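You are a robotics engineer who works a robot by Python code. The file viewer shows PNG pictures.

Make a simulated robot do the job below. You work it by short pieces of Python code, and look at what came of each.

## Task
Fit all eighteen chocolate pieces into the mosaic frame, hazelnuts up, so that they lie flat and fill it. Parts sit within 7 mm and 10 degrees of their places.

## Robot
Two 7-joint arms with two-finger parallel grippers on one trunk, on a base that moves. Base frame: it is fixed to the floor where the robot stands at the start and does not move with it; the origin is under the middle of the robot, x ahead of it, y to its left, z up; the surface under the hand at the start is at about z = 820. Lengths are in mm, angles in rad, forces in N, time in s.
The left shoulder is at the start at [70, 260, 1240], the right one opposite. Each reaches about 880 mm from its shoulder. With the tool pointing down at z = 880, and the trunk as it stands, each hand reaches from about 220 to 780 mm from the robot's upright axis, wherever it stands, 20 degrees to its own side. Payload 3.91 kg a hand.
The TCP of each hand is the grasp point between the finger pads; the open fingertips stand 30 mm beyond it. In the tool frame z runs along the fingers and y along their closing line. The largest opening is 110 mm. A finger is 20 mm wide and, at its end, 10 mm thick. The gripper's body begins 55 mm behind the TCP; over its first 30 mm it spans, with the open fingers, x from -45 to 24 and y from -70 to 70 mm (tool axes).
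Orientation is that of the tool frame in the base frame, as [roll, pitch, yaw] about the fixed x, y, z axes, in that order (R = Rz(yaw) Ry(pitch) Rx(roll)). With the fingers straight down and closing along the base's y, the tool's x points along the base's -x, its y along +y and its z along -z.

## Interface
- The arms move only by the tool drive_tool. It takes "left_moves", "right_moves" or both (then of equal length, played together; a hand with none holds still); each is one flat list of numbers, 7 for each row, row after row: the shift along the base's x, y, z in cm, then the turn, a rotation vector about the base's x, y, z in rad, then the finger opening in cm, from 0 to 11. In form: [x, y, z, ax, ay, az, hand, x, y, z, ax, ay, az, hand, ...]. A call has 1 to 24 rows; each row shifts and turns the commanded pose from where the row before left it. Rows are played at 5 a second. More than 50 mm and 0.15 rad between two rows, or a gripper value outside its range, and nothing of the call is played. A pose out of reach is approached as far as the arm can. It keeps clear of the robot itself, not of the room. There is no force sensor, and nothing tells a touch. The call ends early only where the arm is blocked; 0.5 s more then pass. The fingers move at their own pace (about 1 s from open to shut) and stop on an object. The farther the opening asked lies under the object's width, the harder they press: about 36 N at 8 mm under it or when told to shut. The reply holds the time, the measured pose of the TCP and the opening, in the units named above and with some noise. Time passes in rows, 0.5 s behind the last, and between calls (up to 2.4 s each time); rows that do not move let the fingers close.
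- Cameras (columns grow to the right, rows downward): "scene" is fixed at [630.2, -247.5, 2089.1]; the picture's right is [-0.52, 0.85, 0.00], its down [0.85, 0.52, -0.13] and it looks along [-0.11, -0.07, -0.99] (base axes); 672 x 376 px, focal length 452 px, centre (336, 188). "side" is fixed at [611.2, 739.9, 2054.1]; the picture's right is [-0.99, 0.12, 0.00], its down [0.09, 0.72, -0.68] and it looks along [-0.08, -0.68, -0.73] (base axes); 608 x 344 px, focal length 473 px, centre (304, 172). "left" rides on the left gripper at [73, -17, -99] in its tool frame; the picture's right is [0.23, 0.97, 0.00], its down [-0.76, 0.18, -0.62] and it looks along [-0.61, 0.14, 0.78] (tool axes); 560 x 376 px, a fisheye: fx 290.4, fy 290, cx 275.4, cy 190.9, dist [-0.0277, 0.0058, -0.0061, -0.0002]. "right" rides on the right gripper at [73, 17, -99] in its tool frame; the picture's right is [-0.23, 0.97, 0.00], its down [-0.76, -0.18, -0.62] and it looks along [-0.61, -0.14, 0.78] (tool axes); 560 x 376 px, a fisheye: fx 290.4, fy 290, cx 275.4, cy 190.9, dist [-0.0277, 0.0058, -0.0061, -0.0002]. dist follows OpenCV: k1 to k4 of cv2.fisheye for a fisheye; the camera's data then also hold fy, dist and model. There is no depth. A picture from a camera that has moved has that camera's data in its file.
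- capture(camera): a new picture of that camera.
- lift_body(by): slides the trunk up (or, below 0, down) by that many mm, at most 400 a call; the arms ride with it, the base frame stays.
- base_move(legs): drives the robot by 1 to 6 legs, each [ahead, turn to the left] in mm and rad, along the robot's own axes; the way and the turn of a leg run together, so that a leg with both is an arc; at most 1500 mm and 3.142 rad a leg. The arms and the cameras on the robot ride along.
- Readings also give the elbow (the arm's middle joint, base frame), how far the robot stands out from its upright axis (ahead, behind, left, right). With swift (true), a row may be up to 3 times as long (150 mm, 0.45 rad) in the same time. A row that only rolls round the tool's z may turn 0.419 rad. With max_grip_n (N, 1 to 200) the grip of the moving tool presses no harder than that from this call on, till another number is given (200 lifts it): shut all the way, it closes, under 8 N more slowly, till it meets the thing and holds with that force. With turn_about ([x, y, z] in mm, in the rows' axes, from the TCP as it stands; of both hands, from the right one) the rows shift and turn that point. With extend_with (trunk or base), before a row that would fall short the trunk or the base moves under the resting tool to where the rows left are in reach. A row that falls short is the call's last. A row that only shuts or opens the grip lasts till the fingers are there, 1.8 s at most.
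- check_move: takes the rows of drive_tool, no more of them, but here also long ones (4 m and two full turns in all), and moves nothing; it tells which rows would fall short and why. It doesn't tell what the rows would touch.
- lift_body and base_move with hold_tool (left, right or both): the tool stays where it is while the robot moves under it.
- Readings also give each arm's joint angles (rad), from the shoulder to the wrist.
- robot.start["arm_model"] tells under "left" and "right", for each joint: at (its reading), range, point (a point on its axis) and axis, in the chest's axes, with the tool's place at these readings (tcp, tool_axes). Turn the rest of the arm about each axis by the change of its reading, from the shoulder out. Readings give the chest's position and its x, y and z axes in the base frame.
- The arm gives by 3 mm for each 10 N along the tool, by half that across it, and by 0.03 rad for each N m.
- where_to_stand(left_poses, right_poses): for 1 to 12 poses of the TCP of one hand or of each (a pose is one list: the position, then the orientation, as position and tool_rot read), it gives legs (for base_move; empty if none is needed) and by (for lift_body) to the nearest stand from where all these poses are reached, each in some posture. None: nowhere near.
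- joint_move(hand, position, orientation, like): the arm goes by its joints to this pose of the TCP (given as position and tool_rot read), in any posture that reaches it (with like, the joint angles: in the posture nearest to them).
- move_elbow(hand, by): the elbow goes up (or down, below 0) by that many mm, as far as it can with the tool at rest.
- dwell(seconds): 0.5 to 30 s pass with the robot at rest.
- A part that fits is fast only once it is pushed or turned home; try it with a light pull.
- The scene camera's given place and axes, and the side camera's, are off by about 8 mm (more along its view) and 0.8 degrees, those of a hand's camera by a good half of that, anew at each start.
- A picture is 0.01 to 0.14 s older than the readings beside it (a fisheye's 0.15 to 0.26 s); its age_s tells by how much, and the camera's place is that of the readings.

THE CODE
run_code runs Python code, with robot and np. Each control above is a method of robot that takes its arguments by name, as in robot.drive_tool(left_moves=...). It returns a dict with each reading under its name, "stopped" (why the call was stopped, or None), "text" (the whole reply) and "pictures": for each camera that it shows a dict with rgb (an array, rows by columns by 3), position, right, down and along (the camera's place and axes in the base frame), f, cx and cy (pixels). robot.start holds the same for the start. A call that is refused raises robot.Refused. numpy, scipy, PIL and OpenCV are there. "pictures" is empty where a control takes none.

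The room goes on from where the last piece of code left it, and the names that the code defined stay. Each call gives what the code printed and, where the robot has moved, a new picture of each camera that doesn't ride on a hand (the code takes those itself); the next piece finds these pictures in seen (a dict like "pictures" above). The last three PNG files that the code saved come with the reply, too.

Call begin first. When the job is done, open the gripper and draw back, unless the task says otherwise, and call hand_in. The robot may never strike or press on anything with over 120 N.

Request:
begin()

```text
The code runs in /workdir/runs/start0.
clock: 0.0
left_position: [563.9, 386.9, 1099.6]
left_tool_rot: [-3.141, 0.001, -3.142]
left_opening: 110.1
left_joint angles: [2.147, 0.677, -2.213, 1.517, -1.34, 0.452, 2.32]
left_elbow: [338.6, 477.5, 1391.8]
right_position: [411.6, -449.4, 1063.1]
right_tool_rot: [-3.141, 0.0, 3.141]
right_opening: 109.9
right_joint angles: [-0.48, 2.389, 0.108, 2.122, -0.768, 0.353, 2.529]
right_elbow: [224.3, -514.6, 1473.2]
trunk travel left (down, up): [-750.0, 190.0]
robot x, y, heading: [-1.0, 1.1, 0.0]
stands out: [618.0, 284.0, 562.0, 598.0]
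chest position: [0.2, 0.4, 1240.0]
chest axes: [[1.0, 0.0, -0.0002], [0.0, 1.0, 0.0], [0.0002, 0.0, 1.0]]
at 0 s; pictures: scene, side
```

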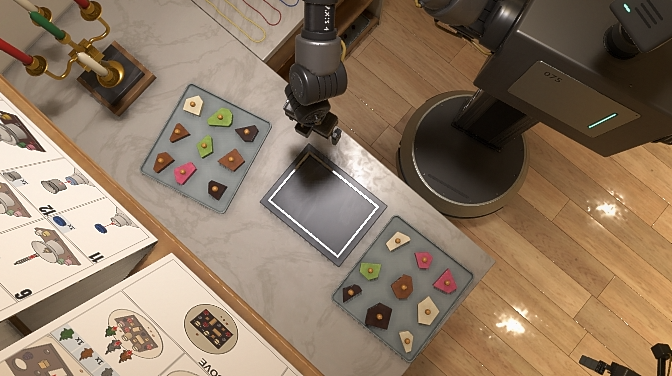

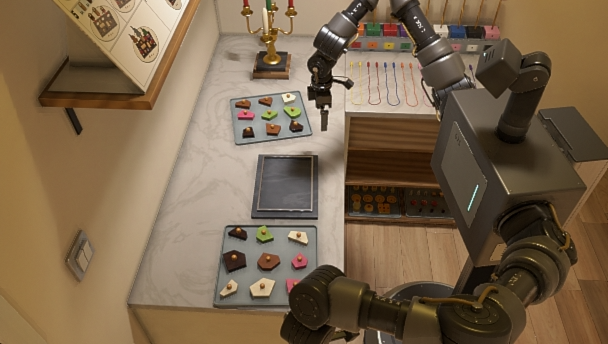

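```python
from PIL import Image
import cv2, os, json
print(os.getcwd())
for k,v in robot.start.items():
    if k=='pictures':
        for c,p in v.items():
            print(c,{kk:vv for kk,vv in p.items() if kk!='rgb'})
    else: print(k,v)
def save(im,name,scale=1):
    im=np.asarray(im)
    if scale!=1: im=cv2.resize(im,None,fx=scale,fy=scale,interpolation=cv2.INTER_CUBIC)
    Image.fromarray(im).save(name)
r=robot.capture(camera='left'); print({k:v for k,v in r.items() if k!='pictures'}); pl=r['pictures']['left']; print({k:v for k,v in pl.items() if k!='rgb'})
r=robot.capture(camera='right'); pr=r['pictures']['right']
save(robot.start['pictures']['scene']['rgb'],'scene.png',3)
save(pl['rgb'],'l.png',2); save(pr['rgb'],'r.png',2)
```

```text
/workdir/runs/start0
stopped None
text clock: 0.0
left_position: [563.9, 386.9, 1099.6]
left_tool_rot: [-3.141, 0.001, -3.142]
left_opening: 110.1
left_joint angles: [2.147, 0.677, -2.213, 1.517, -1.34, 0.452, 2.32]
left_elbow: [338.6, 477.5, 1391.8]
right_position: [411.6, -449.4, 1063.1]
right_tool_rot: [-3.141, 0.0, 3.141]
right_opening: 109.9
right_joint angles: [-0.48, 2.389, 0.108, 2.122, -0.768, 0.353, 2.529]
right_elbow: [224.3, -514.6, 1473.2]
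trunk travel left (down, up): [-750.0, 190.0]
robot x, y, heading: [-1.0, 1.1, 0.0]
stands out: [618.0, 284.0, 562.0, 598.0]
chest position: [0.2, 0.4, 1240.0]
chest axes: [[1.0, 0.0, -0.0002], [0.0, 1.0, 0.0], [0.0002, 0.0, 1.0]]
clock 0.0
left_position [563.9, 386.9, 1099.6]
left_tool_rot [-3.141, 0.001, -3.142]
left_opening 110.1
left_joint angles [2.147, 0.677, -2.213, 1.517, -1.34, 0.452, 2.32]
left_elbow [338.6, 477.5, 1391.8]
right_position [411.6, -449.4, 1063.1]
right_tool_rot [-3.141, 0.0, 3.141]
right_opening 109.9
right_joint angles [-0.48, 2.389, 0.108, 2.122, -0.768, 0.353, 2.529]
right_elbow [224.3, -514.6, 1473.2]
trunk travel left (down, up) [-750.0, 190.0]
robot x, y, heading [-1.0, 1.1, 0.0]
stands out [618.0, 284.0, 562.0, 598.0]
chest position [0.2, 0.4, 1240.0]
chest axes [[1.0, 0.0, -0.0002], [0.0, 1.0, 0.0], [0.0002, 0.0, 1.0]]
scene {'position': array([ 630.2, -247.5, 2089.1]), 'right': array([-0.5208,  0.8537,  0.    ]), 'down': array([ 0.8467,  0.5165, -0.1278]), 'along': array([-0.1091, -0.0666, -0.9918]), 'f': 452.2, 'cx': 336.0, 'cy': 188.0, 'age_s': 0.026}
right {'position': array([ 337.3, -432.8, 1163. ]), 'right': array([ 2.276e-01,  9.737e-01, -2.000e-04]), 'down': array([ 0.7624, -0.1781,  0.6221]), 'along': array([ 0.6057, -0.1418, -0.7829]), 'f': 290.4, 'cx': 275.4, 'cy': 190.9, 'fy': 290.0, 'dist': array([-0.0277,  0.0058, -0.0061, -0.0002]), 'model': 'fisheye', 'age_s': 0.183}
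left {'position': array([ 488.9,  368.9, 1197.8]), 'right': array([-2.281e-01,  9.737e-01,  8.000e-04]), 'down': array([0.7613, 0.1779, 0.6235]), 'along': array([ 0.6069,  0.1429, -0.7818]), 'f': 290.4, 'cx': 275.4, 'cy': 190.9, 'fy': 290.0, 'dist': array([-0.0277,  0.0058, -0.0061, -0.0002]), 'model': 'fisheye', 'age_s': 0.177}
side {'position': array([ 611.2,  739.9, 2054.1]), 'right': array([-0.993 ,  0.1181,  0.    ]), 'down': array([ 0.0862,  0.7245, -0.6839]), 'along': array([-0.0808, -0.6791, -0.7296]), 'f': 472.6, 'cx': 304.0, 'cy': 172.0, 'age_s': 0.027}
arm_model {'left': {'at': [2.14623, 0.67719, -2.21325, 1.51634, -1.33989, 0.45134, 2.31902], 'range': [[-1.15192, 2.96706], [-0.40143, 2.56563], [-2.56563, 2.56563], [0.03491, 2.51327], [-1.46608, 1.46608], [-2.00713, 2.00713], [-3.00197, 3.00197]], 'point': [[69.8, 187.8, 0.1], [69.8, 260.2, 0.1], [144.0, 331.3, 48.2], [340.3, 478.0, 153.5], [540.7, 361.8, 119.2], [563.7, 386.6, 49.4], [563.6, 386.6, -5.6]], 'axis': [[0.0, -1.0, 0.0], [-0.5444, 0.0, 0.8389], [-0.6537, -0.6267, -0.4242], [0.1208, 0.4669, -0.876], [-0.6121, -0.6597, -0.436], [-0.7331, 0.6801, 0.0001], [0.0002, 0.0001, 1.0]], 'slides': [False, False, False, False, False, False, False], 'tcp': [563.6, 386.6, -140.6], 'tool_axes': [[-1.0, -0.0003, 0.0002], [-0.0003, 1.0, -0.0001], [-0.0002, -0.0001, -1.0]]}, 'right': {'at': [-0.47962, 2.39023, 0.10751, 2.12319, -0.76725, 0.35256, 2.52863], 'range': [[-1.15192, 2.96706], [-0.40143, 2.56563], [-2.56563, 2.56563], [0.03491, 2.51327], [-1.46608, 1.46608], [-2.00713, 2.00713], [-3.00197, 3.00197]], 'point': [[69.8, -187.8, 0.1], [69.8, -260.1, 0.1], [108.1, -337.6, 73.7], [225.8, -516.0, 233.2], [389.5, -434.1, 87.2], [411.4, -449.5, 14.4], [411.4, -449.5, -40.6]], 'axis': [[0.0, -1.0, 0.0], [-0.8872, 0.0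, 0.4614], [0.3371, -0.6827, 0.6483], [0.218, 0.7265, 0.6516], [0.7675, -0.54, 0.3453], [0.5753, 0.8179, 0.0003], [0.0001, 0.0003, -1.0]], 'slides': [False, False, False, False, False, False, False], 'tcp': [411.4, -449.5, -175.6], 'tool_axes': [[-1.0, 0.0001, -0.0001], [0.0001, 1.0, 0.0003], [0.0001, 0.0003, -1.0]]}}
{'stopped': None, 'text': 'taken', 'taken': ''}
{'position': array([ 488.9,  368.9, 1197.8]), 'right': array([-2.281e-01,  9.737e-01,  8.000e-04]), 'down': array([0.7613, 0.1779, 0.6235]), 'along': array([ 0.6069,  0.1429, -0.7818]), 'f': 290.4, 'cx': 275.4, 'cy': 190.9, 'fy': 290.0, 'dist': array([-0.0277,  0.0058, -0.0061, -0.0002]), 'model': 'fisheye', 'age_s': 0.177}
at 0 s; pictures: l.png, r.png
```

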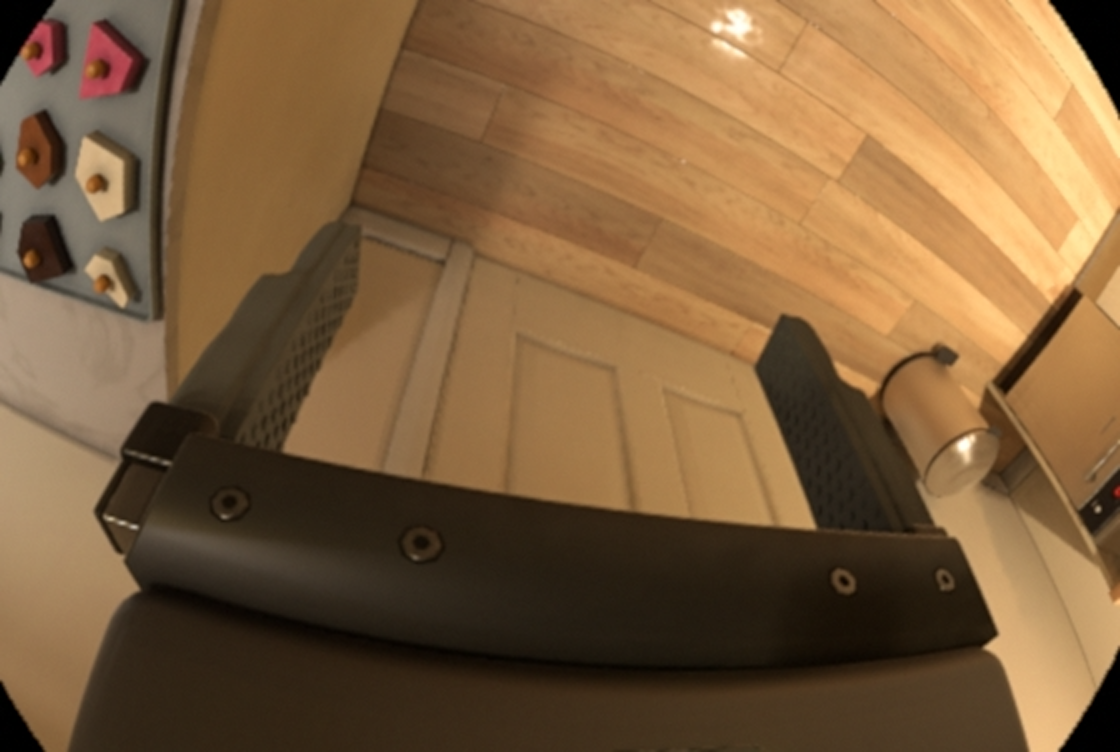

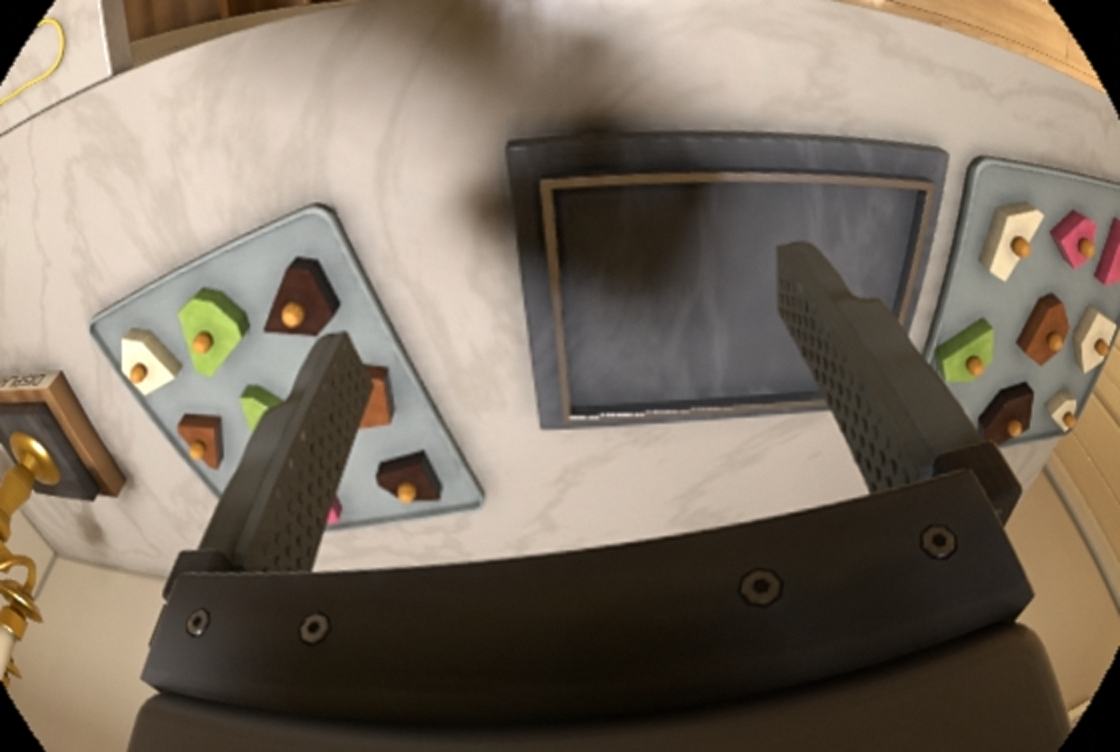

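View /workdir/runs/start0/scene.png

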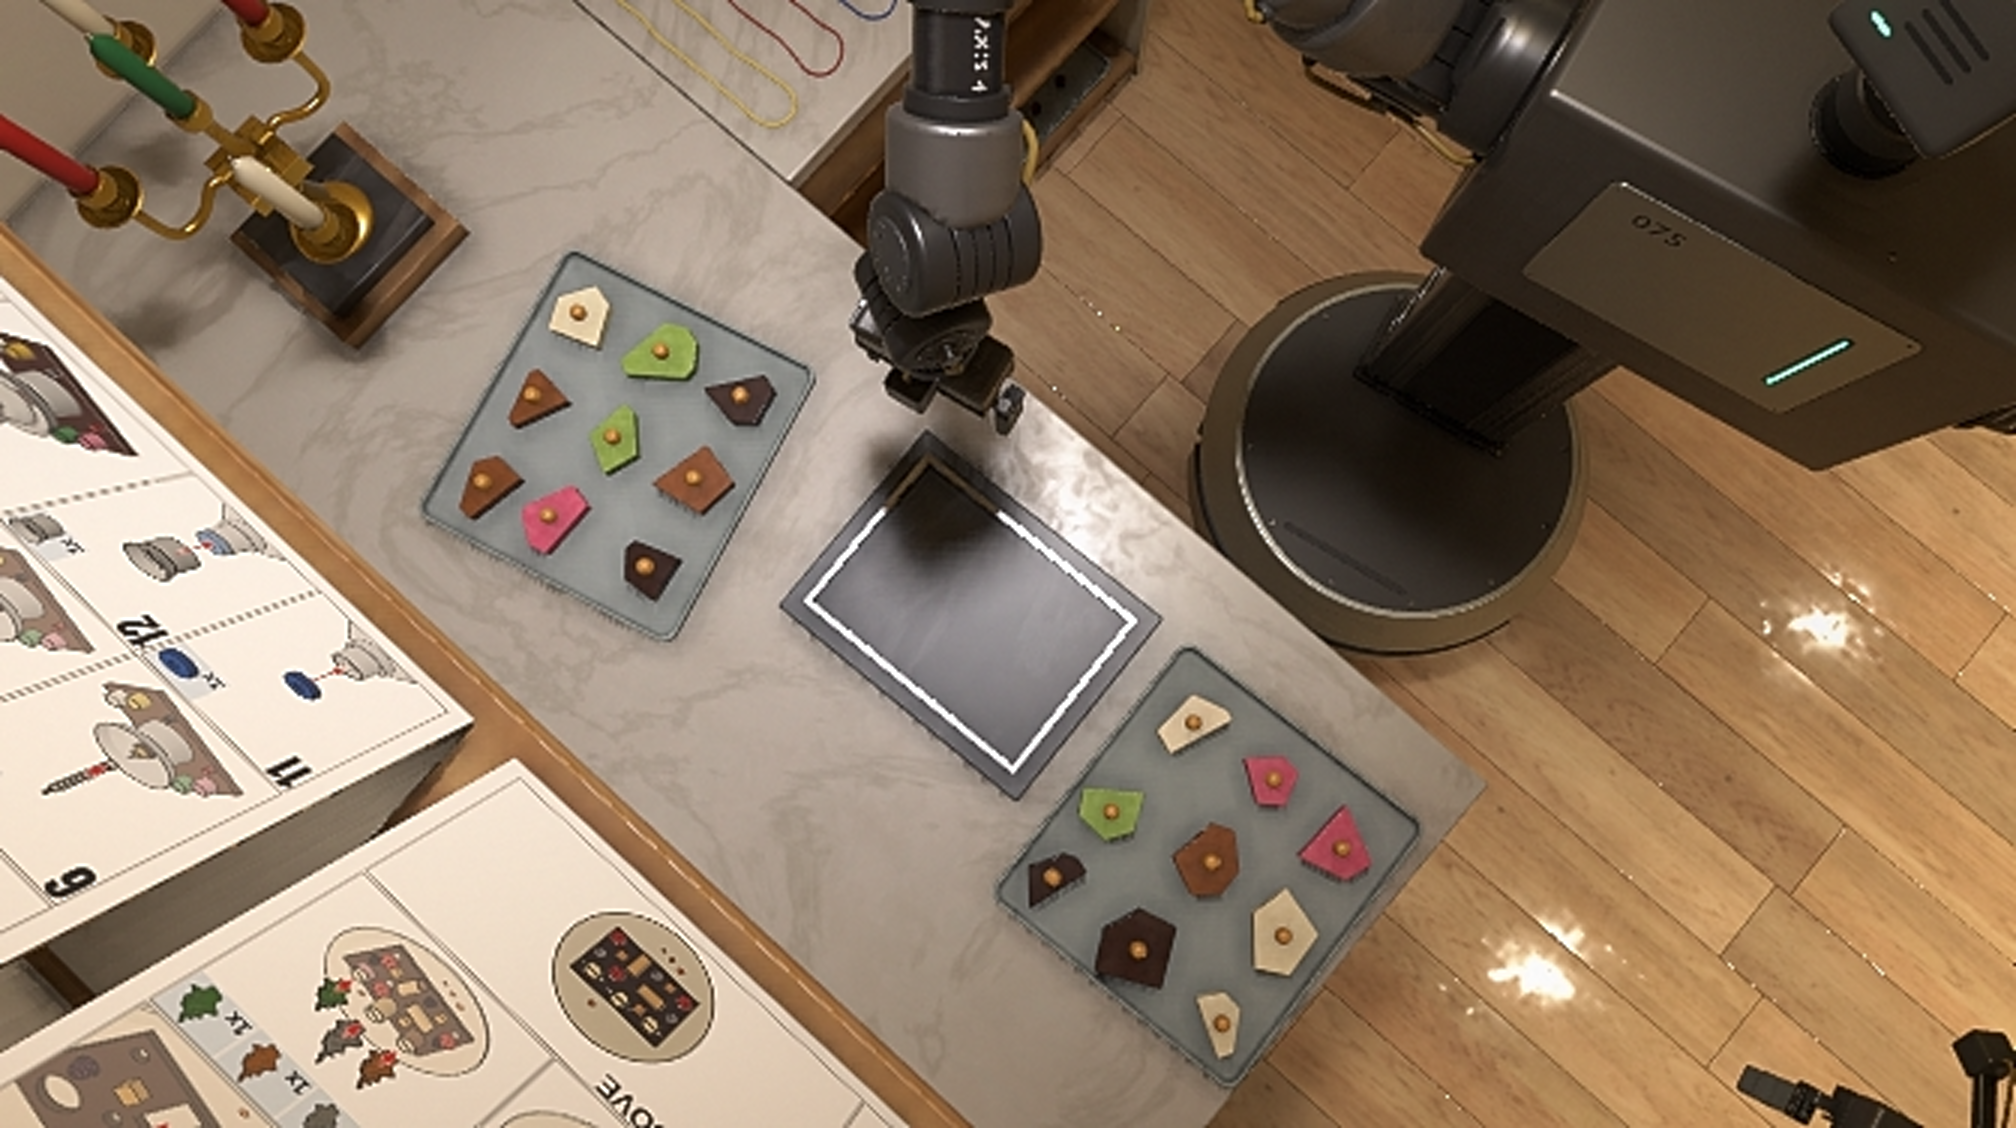

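```python
lib = r'''
import numpy as np, cv2, pickle, os
from PIL import Image
from scipy.spatial.transform import Rotation as Rot
def save(im,name,scale=1):
    im=np.asarray(im)
    if scale!=1: im=cv2.resize(im,None,fx=scale,fy=scale,interpolation=cv2.INTER_CUBIC)
    Image.fromarray(im).save(name)
def camR(p):
    M=np.stack([p['right'],p['down'],p['along']],1)
    u,s,vt=np.linalg.svd(M); return u@vt
def proj_c(p,Xc):
    Xc=np.asarray(Xc,float)
    if p.get('model')=='fisheye':
        r=np.hypot(Xc[...,0],Xc[...,1]); th=np.arctan2(r,Xc[...,2]); k=p['dist']; t2=th*th
        td=th*(1+t2*(k[0]+t2*(k[1]+t2*(k[2]+t2*k[3])))); s=td/np.maximum(r,1e-9)
        return np.stack([p['f']*Xc[...,0]*s+p['cx'],p['fy']*Xc[...,1]*s+p['cy']],-1)
    return np.stack([p['f']*Xc[...,0]/Xc[...,2]+p['cx'],p['f']*Xc[...,1]/Xc[...,2]+p['cy']],-1)
def proj(p,X):
    return proj_c(p,(np.asarray(X,float)-p['position'])@camR(p))
def ray_c(p,uv):
    uv=np.asarray(uv,float)
    if p.get('model')=='fisheye':
        x=(uv[...,0]-p['cx'])/p['f']; y=(uv[...,1]-p['cy'])/p['fy']; td=np.hypot(x,y); th=td.copy(); k=p['dist']
        for i in range(12):
            t2=th*th; th=td/(1+t2*(k[0]+t2*(k[1]+t2*(k[2]+t2*k[3]))))
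        s=np.sin(th)/np.maximum(td,1e-9)
        return np.stack([x*s,y*s,np.cos(th)],-1)
    d=np.stack([(uv[...,0]-p['cx'])/p['f'],(uv[...,1]-p['cy'])/p['f'],np.ones(uv.shape[:-1])],-1)
    return d/np.linalg.norm(d,axis=-1,keepdims=True)
def ray(p,uv): return ray_c(p,uv)@camR(p).T
def onz(p,uv,z):
    d=ray(p,uv); t=(z-p['position'][2])/d[...,2]
    return p['position']+d*t[...,None]
def ortho(p,c,z,w,h,res=0.25,ang=0.0,interp=cv2.INTER_CUBIC):
    # top view: picture up = +x(rotated by ang), picture left = +y
    nu,nv=int(round(w/res)),int(round(h/res))
    a=(np.arange(nu)-(nu-1)/2)*res; b=(np.arange(nv)-(nv-1)/2)*res
    A,B=np.meshgrid(a,b); ex=np.array([np.cos(ang),np.sin(ang)]); ey=np.array([-ex[1],ex[0]])
    X=np.stack([c[0]-B*ex[0]-A*ey[0],c[1]-B*ex[1]-A*ey[1],np.full_like(A,z)],-1)
    uv=proj(p,X).astype(np.float32)
    return cv2.remap(p['rgb'],uv[...,0],uv[...,1],interp)
def rpy2R(a): return Rot.from_euler('xyz',a).as_matrix()
def R2rpy(R): return Rot.from_matrix(R).as_euler('xyz')
def Rz(a): return Rot.from_rotvec([0,0,a]).as_matrix()
def Ry(a): return Rot.from_rotvec([0,a,0]).as_matrix()
def Rx(a): return Rot.from_rotvec([a,0,0]).as_matrix()
R0=np.diag([-1.,1,-1])
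def Rdown(yaw=0,tilt=0): return Rz(yaw)@Ry(tilt)@R0
'''
open('lib.py','w').write(lib); exec(lib)
S=robot.start['pictures']['scene']
pts={'innercorner':(792,182),'cornerL':(1485,780),'cornerL2':(1195,1128),'fr1':(928,456),'fr2':(1138,622),'fr3':(1012,773),'fr4':(805,600),
'tB1':(570,250),'tB2':(818,372),'tB3':(672,645),'tB4':(420,515),'tA1':(1188,645),'tA2':(1424,828),'tA3':(1228,1090),'tA4':(993,895),'cand':(355,345),'cand2':(468,232),'cand3':(345,120),'cand4':(232,238),'leg2':(575,0)}
for k,v in pts.items(): print(k,onz(S,np.array(v)/3-0.33,825).round(0))
save(ortho(S,(500,-380),825,1400,900,res=1),'o.png')
save(robot.start['pictures']['side']['rgb'],'side.png',3)
```

```text
innercorner [ 280. -709.  825.]
cornerL [433. 146. 825.]
cornerL2 [837.  73. 825.]
fr1 [ 442. -452.  825.]
fr2 [ 474. -201.  825.]
fr3 [ 655. -229.  825.]
fr4 [ 619. -478.  825.]
tB1 [ 450. -856.  825.]
tB2 [ 427. -585.  825.]
tB3 [ 719. -561.  825.]
tB4 [ 740. -832.  825.]
tA1 [ 468. -151.  825.]
tA2 [501. 119. 825.]
tA3 [793.  82. 825.]
tA4 [ 757. -187.  825.]
cand [ 636. -979.  825.]
cand2 [ 486. -950.  825.]
cand3 [  455. -1118.   825.]
cand4 [  611. -1142.   825.]
leg2 [ 233. -995.  825.]
at 0 s; pictures: o.png, side.png
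```

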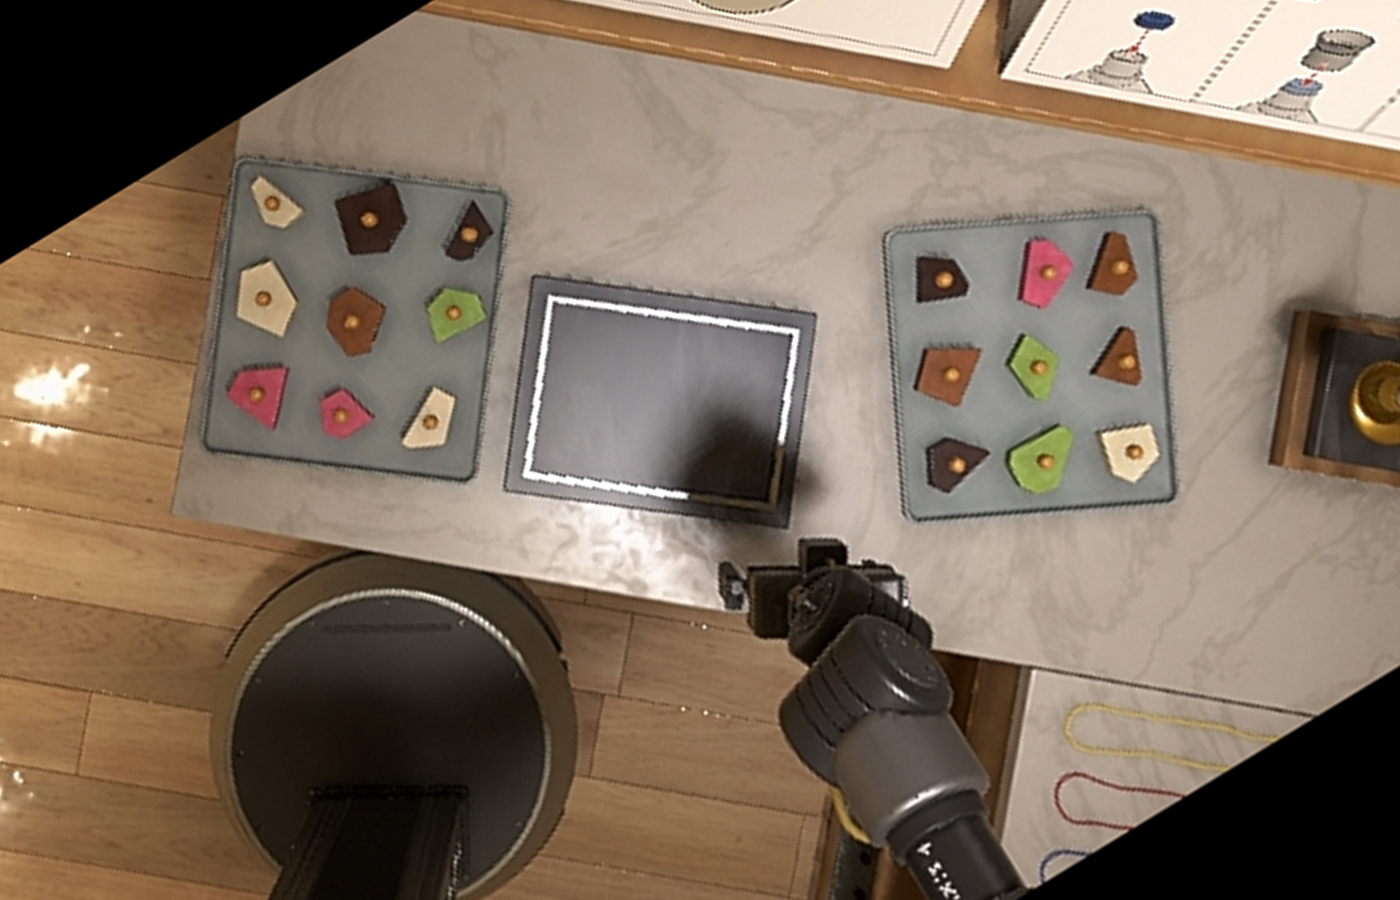

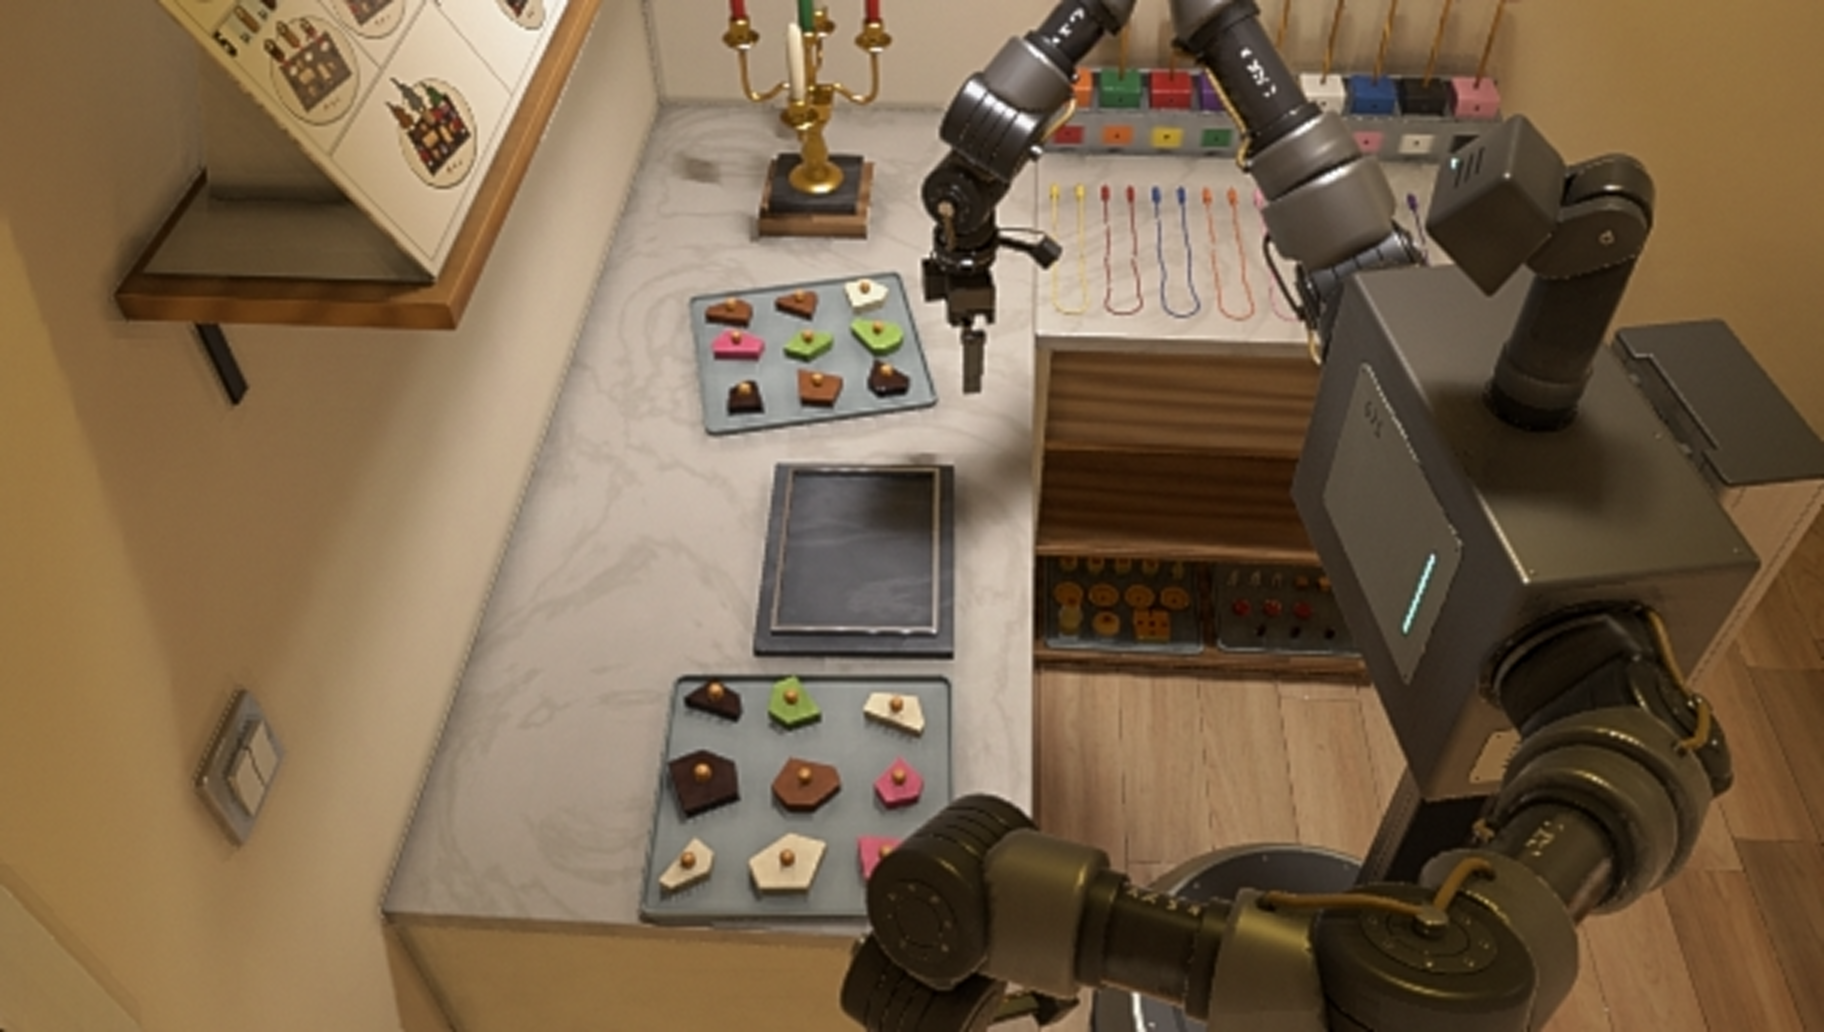

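```python
D=robot.start['pictures']['side']
def tri(obs):
    A=np.zeros((3,3)); b=np.zeros(3)
    for p,uv in obs:
        d=ray(p,np.array(uv,float)); M=np.eye(3)-np.outer(d,d); A+=M; b+=M@p['position']
    return np.linalg.solve(A,b)
n=np.cross(ray(S,np.array([0,218])/3),ray(S,np.array([975,1128])/3))
for uv in [(455,305),(590,0)]:
    d=ray(D,np.array(uv)/3); t=n@(S['position']-D['position'])/(n@d); print('shelf',D['position']+t*d)
print('candle white top',tri([(S,np.array([240,165])/3),(D,np.array([797,25])/3)]))
print('cup',tri([(S,np.array([105,195])/3),(D,np.array([740,35])/3)]),tri([(S,np.array([272,30])/3),(D,np.array([873,35])/3)]))
print('nut',tri([(S,np.array([578,312])/3),(D,np.array([865,286])/3)]),tri([(S,np.array([1222,1024])/3),(D,np.array([688,860])/3)]))
print('wall',onz(D,np.array([385,912])/3,820),onz(D,np.array([660,103])/3,820),onz(D,np.array([1033,800])/3,820),onz(D,np.array([1035,340])/3,820),onz(D,np.array([1310,345])/3,820))
def P(x,y,z,yaw=0,tilt=0): return [x,y,z]+list(R2rpy(Rdown(yaw,tilt)))
PA=[P(555,65,880),P(750,45,880),P(720,-150,880),P(525,-110,880)]
PB=[P(500,-815,880),P(685,-800,880),P(670,-625,880),P(485,-635,880)]
PF=[P(470,-430,880),P(630,-250,880),P(600,-460,880),P(490,-220,880)]
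for nm,kw in [('R all',dict(right_poses=PA+PB+PF)),('R B+F',dict(right_poses=PB+PF)),('R A+F',dict(right_poses=PA+PF)),('L A+F',dict(left_poses=PA+PF)),('both',dict(left_poses=PA+PF,right_poses=PB+PF))]:
    try:
        r=robot.where_to_stand(**kw); print(nm,r['text'])
    except Exception as e: print(nm,e)
```

```text
shelf [ 808.49523918   21.17398042 1507.15054963]
shelf [ 739.18815585 -354.67403481 1511.44140222]
candle white top [ 564.37874154 -910.47024464 1188.13518741]
cup [  634.29851088 -1039.74444852  1111.24294263] [  460.52785266 -1003.97045149  1118.37298518]
nut [ 497.53313173 -794.02343597  868.15633511] [742.60145016  41.97813746 856.8264388 ]
wall [1029.96661484   41.95363397  820.        ] [  775.49368097 -1380.13879575   820.        ] [400.05412951  -6.1762045  820.        ] [ 271.17913323 -712.58358181  820.        ] [ -94.28963996 -658.60344027  820.        ]
R all legs: [[0.0, -1.326], [309.2, 0.0], [0.0, 2.374]]
by: 100.0
R B+F legs: [[0.0, -1.25], [237.2, 0.0], [0.0, 1.511]]
by: -300.0
R A+F legs: [[0.0, 0.785], [106.1, 0.0], [0.0, -0.524]]
by: -200.0
L A+F legs: [[0.0, -1.326], [309.2, 0.0], [0.0, 1.065]]
by: -200.0
both legs: None
by: None
at 0 s; pictures: scene, side
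```

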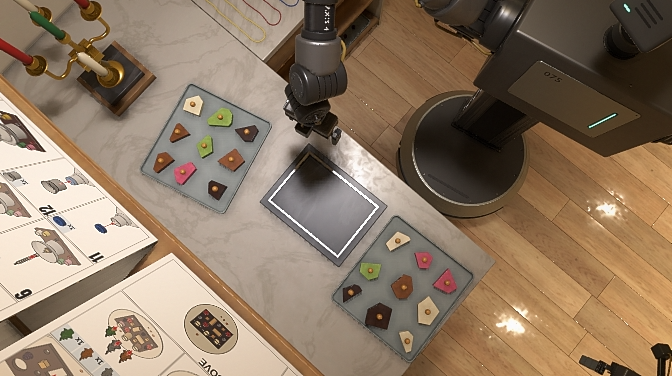

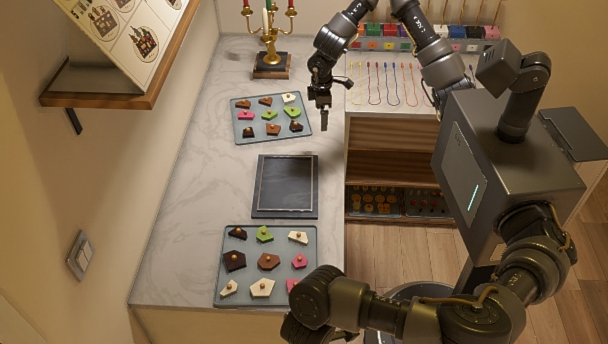

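```python
from scipy.optimize import least_squares
AM=robot.start['arm_model']
def fk(hand,q,full=False):
    m=AM[hand]; R=np.eye(3); t=np.zeros(3); pts=[]
    for i in range(7):
        a=np.array(m['axis'][i]); a=a/np.linalg.norm(a); p=np.array(m['point'][i]); Ri=Rot.from_rotvec(a*(q[i]-m['at'][i])).as_matrix()
        pts.append(R@p+t)
        t=t+R@(p-Ri@p); R=R@Ri
    T=R@np.array(m['tcp'])+t; RT=R@np.array(m['tool_axes']).T
    return (T,RT,np.array(pts)) if full else (T,RT)
def ik(hand,pos,R,q0,stand=(0,0,0,1240),wq=0.5):
    Rb=Rz(stand[2]); pc=Rb.T@(np.array(pos)-np.array([stand[0],stand[1],stand[3]])); Rc=Rb.T@R
    rg=np.array(AM[hand]['range']); 
    def f(q):
        T,RT=fk(hand,q); return np.r_[T-pc,300*Rot.from_matrix(RT@Rc.T).as_rotvec(),wq*(q-q0)]
    s=least_squares(f,np.clip(q0,rg[:,0]+.06,rg[:,1]-.06),bounds=(rg[:,0]+.05,rg[:,1]-.05),max_nfev=60)
    return s.x,np.linalg.norm(s.fun[:6])
q0=np.array(AM['right']['at'])
print(np.linalg.norm(np.diff(fk('right',q0,True)[2],axis=0),axis=1))
tg=[(555,65),(750,45),(720,-150),(525,-110),(500,-815),(685,-800),(670,-625),(485,-635),(470,-430),(630,-250),(600,-460),(490,-220)]
np.set_printoptions(precision=2,suppress=True,linewidth=200)
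for st in [(20,-260,0.6,1240),(20,-260,0.9,1240),(20,-260,0.9,1340),(20,-260,0.75,1300)]:
    print(st)
    for t in tg:
        q,e=ik('right',[t[0],t[1],885],Rdown(0),q0,st); T,RT,pts=fk('right',q,True)
        el=Rz(st[2])@pts[3]+[st[0],st[1],st[3]]
        print(t,q,round(e,1),el.round(0))
```

```text
[ 72.3        113.53457623 266.6835203  234.13948834  77.56680991
  55.        ]
(20, -260, 0.6, 1240)
(555, 65) [-1.1   2.52  0.75  1.86 -0.57  0.17  2.95] 294.5 [ 583. -438. 1364.]
(750, 45) [-1.1   2.52  0.72  1.61 -0.63  0.26  2.95] 273.9 [ 584. -438. 1363.]
(720, -150) [-1.1   2.52  0.55  1.6  -0.67  0.33  2.95] 137.5 [ 585. -441. 1359.]
(525, -110) [-1.1   2.52  0.55  1.95 -0.53  0.15  2.95] 195.4 [ 585. -441. 1359.]
(500, -815) [-0.22  2.   -1.45  1.72  0.12  0.26  2.25] 0.0 [ 453. -712. 1364.]
(685, -800) [-0.66  1.83 -0.47  1.12 -0.51  0.61  2.11] 0.0 [ 493. -700. 1288.]
(670, -625) [-0.65  1.93 -0.23  1.63 -0.64  0.24  2.44] 0.0 [ 510. -672. 1323.]
(485, -635) [-0.35  2.07 -0.98  2.22 -0.17 -0.17  2.47] 0.0 [ 478. -680. 1382.]
(470, -430) [-1.07  2.52 -0.35  2.46  0.11 -0.49  2.95] 26.9 [ 583. -469. 1360.]
(630, -250) [-1.1   2.41  0.47  1.81 -0.66  0.21  2.95] 91.9 [ 586. -482. 1347.]
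(600, -460) [-0.92  2.16  0.1   2.05 -0.61 -0.05  2.95] 0.0 [ 557. -588. 1343.]
(490, -220) [-1.1   2.52  0.05  2.34  0.01 -0.39  2.95] 146.3 [ 587. -454. 1351.]
(20, -260, 0.9, 1240)
(555, 65) [-1.1   2.52  0.68  1.59 -0.85  0.45  2.95] 223.1 [ 612. -264. 1362.]
(750, 45) [-1.1   2.52  0.54  1.35 -0.78  0.49  2.95] 170.7 [ 613. -267. 1359.]
(720, -150) [-1.1   2.21  0.48  1.59 -0.8   0.29  2.95] 71.0 [ 638. -375. 1323.]
(525, -110) [-1.1   2.06  0.4   2.12 -0.51 -0.13  2.95] 161.9 [ 637. -431. 1299.]
(500, -815) [ 1.04  2.27 -2.31  1.56 -0.41  0.34  1.84] 0.0 [ 377. -717. 1338.]
(685, -800) [ 0.43  1.8  -2.12  1.07  0.15  0.71  2.44] 0.0 [ 536. -631. 1289.]
(670, -625) [-0.23  1.99 -1.32  1.69  0.    0.29  2.57] 0.0 [ 570. -561. 1363.]
(485, -635) [-0.31  1.98 -1.76  2.16  0.49 -0.13  2.32] 0.0 [ 568. -565. 1359.]
(470, -430) [-0.76  2.08 -0.74  2.46 -0.   -0.49  2.84] 22.8 [ 615. -475. 1346.]
(630, -250) [-1.1   1.87  0.59  1.94 -0.95 -0.01  2.95] 52.4 [ 624. -491. 1275.]
(600, -460) [-0.36  2.05 -0.85  2.16 -0.3  -0.12  2.83] 0.0 [ 584. -526. 1376.]
(490, -220) [-1.1   2.52 -0.44  2.46  0.44 -0.51  2.95] 100.0 [ 623. -293. 1350.]
(20, -260, 0.9, 1340)
(555, 65) [-1.1   2.43  0.37  1.86 -0.36  0.09  2.95] 269.9 [ 626. -301. 1447.]
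(750, 45) [-1.1   2.45  0.38  1.52 -0.54  0.32  2.95] 235.9 [ 623. -294. 1449.]
(720, -150) [-1.1   2.17  0.26  1.71 -0.49  0.13  2.95] 128.6 [ 639. -394. 1413.]
(525, -110) [-1.1   2.15  0.12  2.17 -0.2  -0.26  2.95] 178.9 [ 639. -405. 1407.]
(500, -815) [-1.1   1.5  -1.27  1.31  0.81  0.15  2.59] 0.0 [ 531. -637. 1306.]
(685, -800) [-1.    1.46 -0.74  0.79  0.23  0.7   2.54] 0.0 [ 534. -631. 1287.]
(670, -625) [-0.7   1.78 -0.92  1.5   0.06  0.23  2.61] 0.0 [ 592. -562. 1369.]
(485, -635) [-0.9   1.75 -1.16  1.96  0.51 -0.23  2.42] 0.0 [ 586. -572. 1354.]
(470, -430) [-0.84  1.54 -0.27  2.31 -0.6  -0.67  2.84] 0.0 [ 567. -597. 1306.]
(630, -250) [-1.1   1.99  0.18  1.95 -0.48 -0.11  2.95] 77.3 [ 633. -460. 1384.]
(600, -460) [-0.72  1.77 -0.47  1.97 -0.37 -0.22  2.75] 0.0 [ 598. -550. 1369.]
(490, -220) [-1.1   2.    0.    2.31 -0.23 -0.43  2.95] 121.9 [ 633. -461. 1383.]
(20, -260, 0.75, 1300)
(555, 65) [-1.1   2.52  0.55  1.83 -0.48  0.17  2.95] 279.5 [ 606. -355. 1419.]
(750, 45) [-1.1   2.52  0.53  1.54 -0.58  0.3   2.95] 250.4 [ 606. -355. 1419.]
(720, -150) [-1.1   2.4   0.35  1.65 -0.53  0.26  2.95] 139.4 [ 614. -401. 1403.]
(525, -110) [-1.1   2.37  0.21  2.13 -0.2  -0.16  2.95] 192.1 [ 615. -414. 1398.]
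(500, -815) [-0.91  1.77 -1.35  1.52  0.71  0.15  2.51] 0.0 [ 534. -652. 1321.]
(685, -800) [-0.67  1.69 -0.87  1.02 -0.04  0.64  2.37] 0.0 [ 527. -660. 1304.]
(670, -625) [-0.56  1.84 -0.65  1.59 -0.34  0.22  2.47] 0.0 [ 548. -628. 1358.]
(485, -635) [-0.57  1.92 -1.18  2.1   0.2  -0.23  2.41] 0.0 [ 545. -626. 1379.]
(470, -430) [-1.1   1.95 -0.07  2.39 -0.4  -0.58  2.95] 14.4 [ 589. -566. 1336.]
(630, -250) [-1.1   2.19  0.28  1.92 -0.51  0.01  2.95] 91.2 [ 613. -477. 1376.]
(600, -460) [-0.93  1.9  -0.03  2.01 -0.58 -0.18  2.83] 0.0 [ 577. -586. 1348.]
(490, -220) [-1.1   2.32 -0.03  2.34 -0.03 -0.41  2.95] 135.1 [ 616. -439. 1389.]
at 0 s; pictures: none, as the robot has not moved
```

```python
qn=np.array([0.0,1.8,-0.6,1.7,-0.3,0.3,0.0])
for st in [(20,-260,0.3,1240),(20,-260,0.6,1240),(20,-260,0.8,1300),(20,-260,0.5,1180)]:
    print(st)
    for t in tg:
        q,e=ik('right',[t[0],t[1],885],Rdown(2.8),qn,st); T,RT,pts=fk('right',q,True)
        el=Rz(st[2])@pts[3]+[st[0],st[1],st[3]]
        print(t,q,round(e,1),el.round(0))
```

```text
(20, -260, 0.3, 1240)
(555, 65) [ 1.47 -0.35 -1.79  0.7  -1.24  0.06  0.15] 66.8 [ 444. -235. 1198.]
(750, 45) [-1.1   2.52  0.87  1.86 -0.53  0.11  0.33] 401.1 [ 505. -594. 1367.]
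(720, -150) [-1.1   2.52  0.76  1.83 -0.6   0.14  0.27] 249.7 [ 506. -596. 1364.]
(525, -110) [ 1.45 -0.02 -1.7   1.28 -1.42 -0.08  0.37] 0.0 [ 510. -340. 1190.]
(500, -815) [-0.57  2.   -0.5   1.71 -0.45  0.23 -0.62] 0.0 [ 363. -793. 1347.]
(685, -800) [-1.1   2.23 -0.1   1.21 -0.3   0.59 -0.42] 30.1 [ 462. -710. 1316.]
(670, -625) [-1.1   2.49 -0.03  1.53 -0.26  0.4  -0.07] 11.6 [ 501. -624. 1348.]
(485, -635) [-0.86  2.2  -0.1   2.13 -0.47 -0.1  -0.16] 0.0 [ 433. -726. 1362.]
(470, -430) [-1.1   2.52  0.43  2.3  -0.62 -0.19  0.41] 31.9 [ 506. -603. 1357.]
(630, -250) [ 1.44  0.31 -1.66  1.27 -1.42 -0.08  0.03] 0.0 [ 539. -462. 1190.]
(600, -460) [-1.1   2.52  0.38  1.9  -0.58  0.1   0.17] 27.3 [ 506. -604. 1356.]
(490, -220) [ 1.45  0.26 -1.73  1.81 -1.42 -0.15  0.61] 0.0 [ 538. -445. 1192.]
(20, -260, 0.6, 1240)
(555, 65) [-1.1   2.52  0.82  1.99 -0.62  0.09  0.69] 256.8 [ 583. -436. 1366.]
(750, 45) [-1.1   2.52  0.71  1.69 -0.57  0.19  0.46] 260.7 [ 584. -438. 1363.]
(720, -150) [ 1.43  0.42 -1.61  0.9  -1.42 -0.04 -0.15] 0.0 [ 588. -340. 1189.]
(525, -110) [ 1.45  0.4  -1.69  1.71 -1.42 -0.14  0.68] 0.0 [ 586. -331. 1191.]
(500, -815) [-0.16  1.99 -1.47  1.72  0.08  0.26 -0.57] 0.0 [ 446. -717. 1365.]
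(685, -800) [-0.75  1.89 -0.57  1.15 -0.27  0.64 -0.52] 0.0 [ 504. -685. 1298.]
(670, -625) [-0.73  2.05 -0.34  1.65 -0.43  0.28 -0.26] 0.0 [ 525. -643. 1344.]
(485, -635) [-0.15  2.01 -1.04  2.22 -0.33 -0.18 -0.34] 0.0 [ 454. -707. 1373.]
(470, -430) [ 1.88  1.15 -2.52  2.46 -1.02 -0.4   0.51] 3.6 [ 557. -616. 1268.]
(630, -250) [ 1.41  0.79 -1.62  1.7  -1.42 -0.14  0.27] 0.0 [ 599. -478. 1191.]
(600, -460) [-0.92  2.31 -0.09  2.06 -0.38 -0.03  0.19] 0.0 [ 565. -542. 1369.]
(490, -220) [ 1.44  0.64 -1.74  2.14 -1.42 -0.22  0.87] 0.0 [ 601. -421. 1192.]
(20, -260, 0.8, 1300)
(555, 65) [ 1.27  0.2  -1.49  0.95 -1.42 -0.25  0.28] 0.0 [ 540. -164. 1192.]
(750, 45) [ 1.4   0.09 -2.52  0.32 -0.86  0.76  0.22] 27.8 [ 523. -137. 1210.]
(720, -150) [ 1.18  0.75 -1.33  1.12 -1.42 -0.24 -0.11] 0.0 [ 618. -355. 1192.]
(525, -110) [ 1.23  0.66 -1.58  1.82 -1.42 -0.32  0.71] 0.0 [ 613. -322. 1192.]
(500, -815) [-0.6   1.71 -1.68  1.49  0.72  0.17 -0.3 ] 0.0 [ 533. -649. 1319.]
(685, -800) [-0.4   1.66 -1.26  1.    0.1   0.65 -0.34] 0.0 [ 535. -648. 1301.]
(670, -625) [-0.29  1.81 -0.93  1.59 -0.34  0.21 -0.35] 0.0 [ 549. -625. 1358.]
(485, -635) [-0.32  1.88 -1.44  2.09  0.2  -0.22 -0.43] 0.0 [ 542. -627. 1380.]
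(470, -430) [-0.01  1.49 -0.75  2.41 -1.06 -0.6   0.28] 0.0 [ 540. -637. 1250.]
(630, -250) [ 1.    1.05 -1.27  1.78 -1.42 -0.31  0.23] 0.0 [ 609. -478. 1192.]
(600, -460) [-0.08  1.61 -0.61  2.01 -0.92 -0.24 -0.08] 0.0 [ 544. -637. 1295.]
(490, -220) [ 1.15  0.89 -1.61  2.19 -1.42 -0.43  0.85] 0.0 [ 618. -411. 1191.]
(20, -260, 0.5, 1180)
(555, 65) [-1.1   2.52  0.97  2.01 -0.68  0.12  0.66] 275.4 [ 561. -490. 1310.]
(750, 45) [-1.1   2.52  0.86  1.71 -0.65  0.19  0.41] 283.9 [ 562. -491. 1307.]
(720, -150) [-1.1   2.52  0.75  1.7  -0.76  0.24  0.34] 134.4 [ 563. -493. 1304.]
(525, -110) [-1.1   2.52  0.91  2.11 -0.81  0.09  0.7 ] 142.2 [ 562. -491. 1308.]
(500, -815) [-0.1   2.13 -1.24  1.81 -0.19  0.32 -0.62] 0.0 [ 391. -737. 1354.]
(685, -800) [-0.77  2.08 -0.53  1.22 -0.25  0.71 -0.45] 0.0 [ 489. -684. 1285.]
(670, -625) [-0.73  2.25 -0.29  1.68 -0.41  0.39 -0.19] 0.0 [ 504. -634. 1332.]
(485, -635) [-0.13  2.11 -0.77  2.28 -0.55 -0.06 -0.25] 0.0 [ 406. -728. 1352.]
(470, -430) [-0.86  2.52  0.07  2.46 -0.46 -0.23  0.5 ] 9.1 [ 535. -526. 1356.]
(630, -250) [-1.1   2.52  0.71  1.88 -0.84  0.18  0.44] 46.1 [ 563. -494. 1303.]
(600, -460) [-0.82  2.49 -0.04  2.07 -0.4   0.12  0.25] 0.0 [ 528. -543. 1361.]
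(490, -220) [-1.1   2.52  0.84  2.26 -0.87  0.02  0.77] 69.3 [ 562. -492. 1306.]
at 0 s; pictures: none, as the robot has not moved
```

```python
import time
def rod(a,t):
    K=np.array([[0,-a[2],a[1]],[a[2],0,-a[0]],[-a[1],a[0],0]]); return np.eye(3)+np.sin(t)*K+(1-np.cos(t))*K@K
_AX={h:[np.array(a)/np.linalg.norm(a) for a in AM[h]['axis']] for h in AM}; _PT={h:np.array(AM[h]['point']) for h in AM}
def fkj(hand,q):
    m=AM[hand]; R=np.eye(3); t=np.zeros(3); pts=[]; ax=[]
    for i in range(7):
        a=_AX[hand][i]; p=_PT[hand][i]; Ri=rod(a,q[i]-m['at'][i])
        pts.append(R@p+t); ax.append(R@a); t=t+R@(p-Ri@p); R=R@Ri
    T=R@np.array(m['tcp'])+t; RT=R@np.array(m['tool_axes']).T; pts=np.array(pts); ax=np.array(ax)
    J=np.r_[np.cross(ax,T-pts).T,300*ax.T]
    return T,RT,pts,J
def ikm(hand,pc,q0,it=80):
    # tool down, free yaw; push away from the limits
    rg=np.array(AM[hand]['range']); q=q0.copy()
    for k in range(it):
        T,RT,pts,J=fkj(hand,q); e=np.r_[pc-T,300*np.cross(RT[:,2],[0,0,-1.])[:2]]; J=J[:5]
        Jp=J.T@np.linalg.inv(J@J.T+400*np.eye(5))
        g=np.exp(-(q-rg[:,0])/0.2)-np.exp(-(rg[:,1]-q)/0.2)
        dq=Jp@e+(np.eye(7)-np.linalg.pinv(J)@J)@g*0.25*(k<it-10)
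        dq*=min(1,0.3/np.abs(dq).max()); q=np.clip(q+dq,rg[:,0],rg[:,1])
    return q,np.linalg.norm(e),min((q-rg[:,0])[:6].min(),(rg[:,1]-q)[:6].min()),pts[3]
t0=time.time()
for nm,qs in [('fam1',np.array([-0.3,2.0,-0.6,1.7,-0.4,0.3,0])),('fam2',np.array([1.9,0.8,-2.1,1.6,-1.1,0.3,0]))]:
  for H in (1240,1140):
    print(nm,H,' cols y=',list(range(200,-900,-100)))
    for x in range(800,100,-100):
        row=[]
        for y in range(200,-900,-100):
            q,e,mg,el=ikm('right',np.array([x,y,885.-H]),qs,50)
            row.append('  --     ' if e>2 else '%4.2f/%4d'%(mg,el[2]+H))
        print(x,' '.join(row))
print(time.time()-t0)
```

```text
fam1 1240  cols y= [200, 100, 0, -100, -200, -300, -400, -500, -600, -700, -800]
800   --        --        --        --        --        --        --        --        --        --        --     
700   --        --        --        --        --        --        --        --        --        --        --     
600   --        --        --        --        --        --        --        --        --        --        --     
500   --        --        --        --        --        --        --      0.01/1330   --        --        --     
400   --        --        --        --        --        --      0.06/1341 0.17/1339 0.22/1328 0.14/1310   --     
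300   --        --        --        --        --        --      0.10/1335 0.32/1323 0.59/1326 0.68/1314 0.25/1286
200   --        --        --        --        --        --        --      0.13/1339 0.41/1363 0.62/1353 0.73/1310
fam1 1140  cols y= [200, 100, 0, -100, -200, -300, -400, -500, -600, -700, -800]
800   --        --        --        --        --        --        --        --        --        --        --     
700   --        --        --        --        --        --        --        --        --        --        --     
600   --        --        --        --        --        --        --      0.03/1251   --        --        --     
500   --        --        --        --        --      0.01/1276 0.16/1282 0.24/1280 0.24/1269 0.12/1243   --     
400   --        --        --        --        --      0.10/1289 0.29/1293 0.41/1290 0.46/1285 0.47/1269 0.19/1229
300   --        --        --        --        --        --        --      0.20/1303 0.49/1305 0.50/1295 0.55/1258
200   --        --        --        --        --        --        --        --      0.31/1332 0.42/1323 0.52/1287
fam2 1240  cols y= [200, 100, 0, -100, -200, -300, -400, -500, -600, -700, -800]
800   --        --        --        --        --        --        --        --        --        --        --     
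700   --        --        --        --      0.05/1200 0.09/1200   --        --        --        --        --     
600   --        --      0.20/1232 0.39/1248 0.39/1253 0.38/1251 0.36/1245 0.34/1234 0.15/1198   --        --     
500   --      0.06/1236 0.32/1258 0.42/1267 0.41/1266 0.38/1261 0.36/1255 0.34/1248 0.32/1239 0.33/1212   --     
400   --      0.08/1246 0.31/1266 0.42/1271 0.33/1265 0.32/1258 0.32/1250 0.29/1243 0.27/1237 0.29/1233 0.17/1192
300   --      0.01/1239 0.20/1259 0.15/1265 0.01/1258   --      0.11/1237 0.22/1229 0.23/1230 0.24/1230 0.28/1224
200   --        --        --        --        --        --        --      0.12/1248 0.41/1269 0.41/1265 0.33/1238
fam2 1140  cols y= [200, 100, 0, -100, -200, -300, -400, -500, -600, -700, -800]
800   --        --        --        --        --        --        --        --        --        --        --     
700   --        --        --        --      0.14/1177 0.15/1176   --        --        --        --        --     
600   --        --      0.22/1216 0.38/1232 0.37/1235 0.33/1230 0.29/1220 0.24/1205 0.14/1169   --        --     
500   --      0.08/1228 0.34/1250 0.43/1257 0.39/1254 0.33/1243 0.27/1229 0.21/1215 0.17/1202 0.15/1179   --     
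400   --      0.10/1246 0.33/1267 0.33/1272 0.21/1265 0.20/1247 0.22/1223 0.11/1198 0.04/1181 0.05/1180 0.02/1154
300   --      0.03/1251 0.23/1273 0.01/1293   --        --        --        --        --        --        --     
200   --        --      0.01/1270   --        --        --        --        --      0.32/1275 0.48/1266 0.42/1237
6.259725332260132
at 0 s; pictures: none, as the robot has not moved
```

```python
r=robot.base_move(legs=[[0,0.588],[88,0],[0,-0.288]]); print(r['text'])
qa=np.array(r['right_joint angles'])
qb,e,mg,el=ikm('right',np.array([420,-430,1080-1240.]),np.array([1.9,0.8,-2.1,1.6,-1.1,0.3,0]),80); print(qb,e,mg,el)
for s in np.linspace(0,1,11):
    T,RT,pts,J=fkj('right',qa+(qb-qa)*s); print(round(s,1),T.round(0)+[0,0,1240],pts[3].round(0)+[0,0,1240],RT[:,2])
print(np.arctan2(-RT[1,0],-RT[0,0]))
```

```text
clock: 4.3
left_position: [497.8, 586.0, 1099.8]
left_tool_rot: [-3.142, -0.002, -2.844]
left_opening: 110.1
left_joint angles: [2.145, 0.677, -2.21, 1.515, -1.342, 0.45, 2.318]
left_elbow: [255.6, 606.0, 1390.5]
right_position: [597.4, -259.7, 1063.2]
right_tool_rot: [-3.141, -0.003, -2.844]
right_opening: 109.9
right_joint angles: [-0.48, 2.389, 0.108, 2.124, -0.768, 0.353, 2.529]
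right_elbow: [440.1, -379.6, 1473.2]
trunk travel left (down, up): [-750.0, 190.0]
robot x, y, heading: [72.1, 49.1, 0.3]
stands out: [619.0, 284.0, 562.0, 597.0]
chest position: [72.6, 48.6, 1239.0]
chest axes: [[0.9558, 0.2939, -0.0008], [-0.2939, 0.9558, -0.0003], [0.0006, 0.0005, 1.0]]
[ 2.39  1.03 -2.34  2.1  -1.35  0.32 -0.07] 1.2491080457488412e-13 0.11746702198501491 [ 231.06 -573.01  142.34]
0.0 [ 411. -449. 1064.] [ 226. -516. 1473.] [-0.  0. -1.]
0.1 [ 375. -515. 1082.] [ 145. -556. 1465.] [ 0.08  0.02 -1.  ]
0.2 [ 338. -547. 1071.] [  81. -589. 1429.] [ 0.13  0.1  -0.99]
0.3 [ 317. -546. 1041.] [  43. -614. 1374.] [ 0.17  0.21 -0.96]
0.4 [ 315. -520. 1007.] [  36. -631. 1315.] [ 0.17  0.34 -0.93]
0.5 [ 330. -479.  984.] [  57. -639. 1265.] [ 0.15  0.44 -0.89]
0.6 [ 352. -436.  975.] [ 100. -639. 1237.] [ 0.09  0.49 -0.87]
0.7 [ 373. -403.  980.] [ 151. -631. 1236.] [ 0.02  0.48 -0.88]
0.8 [ 393. -388.  999.] [ 197. -617. 1264.] [-0.03  0.38 -0.92]
0.9 [ 410. -398. 1031.] [ 227. -597. 1315.] [-0.04  0.22 -0.98]
1.0 [ 420. -430. 1080.] [ 231. -573. 1382.] [ 0. -0. -1.]
2.59248261992873
at 4 s; pictures: scene, side
```

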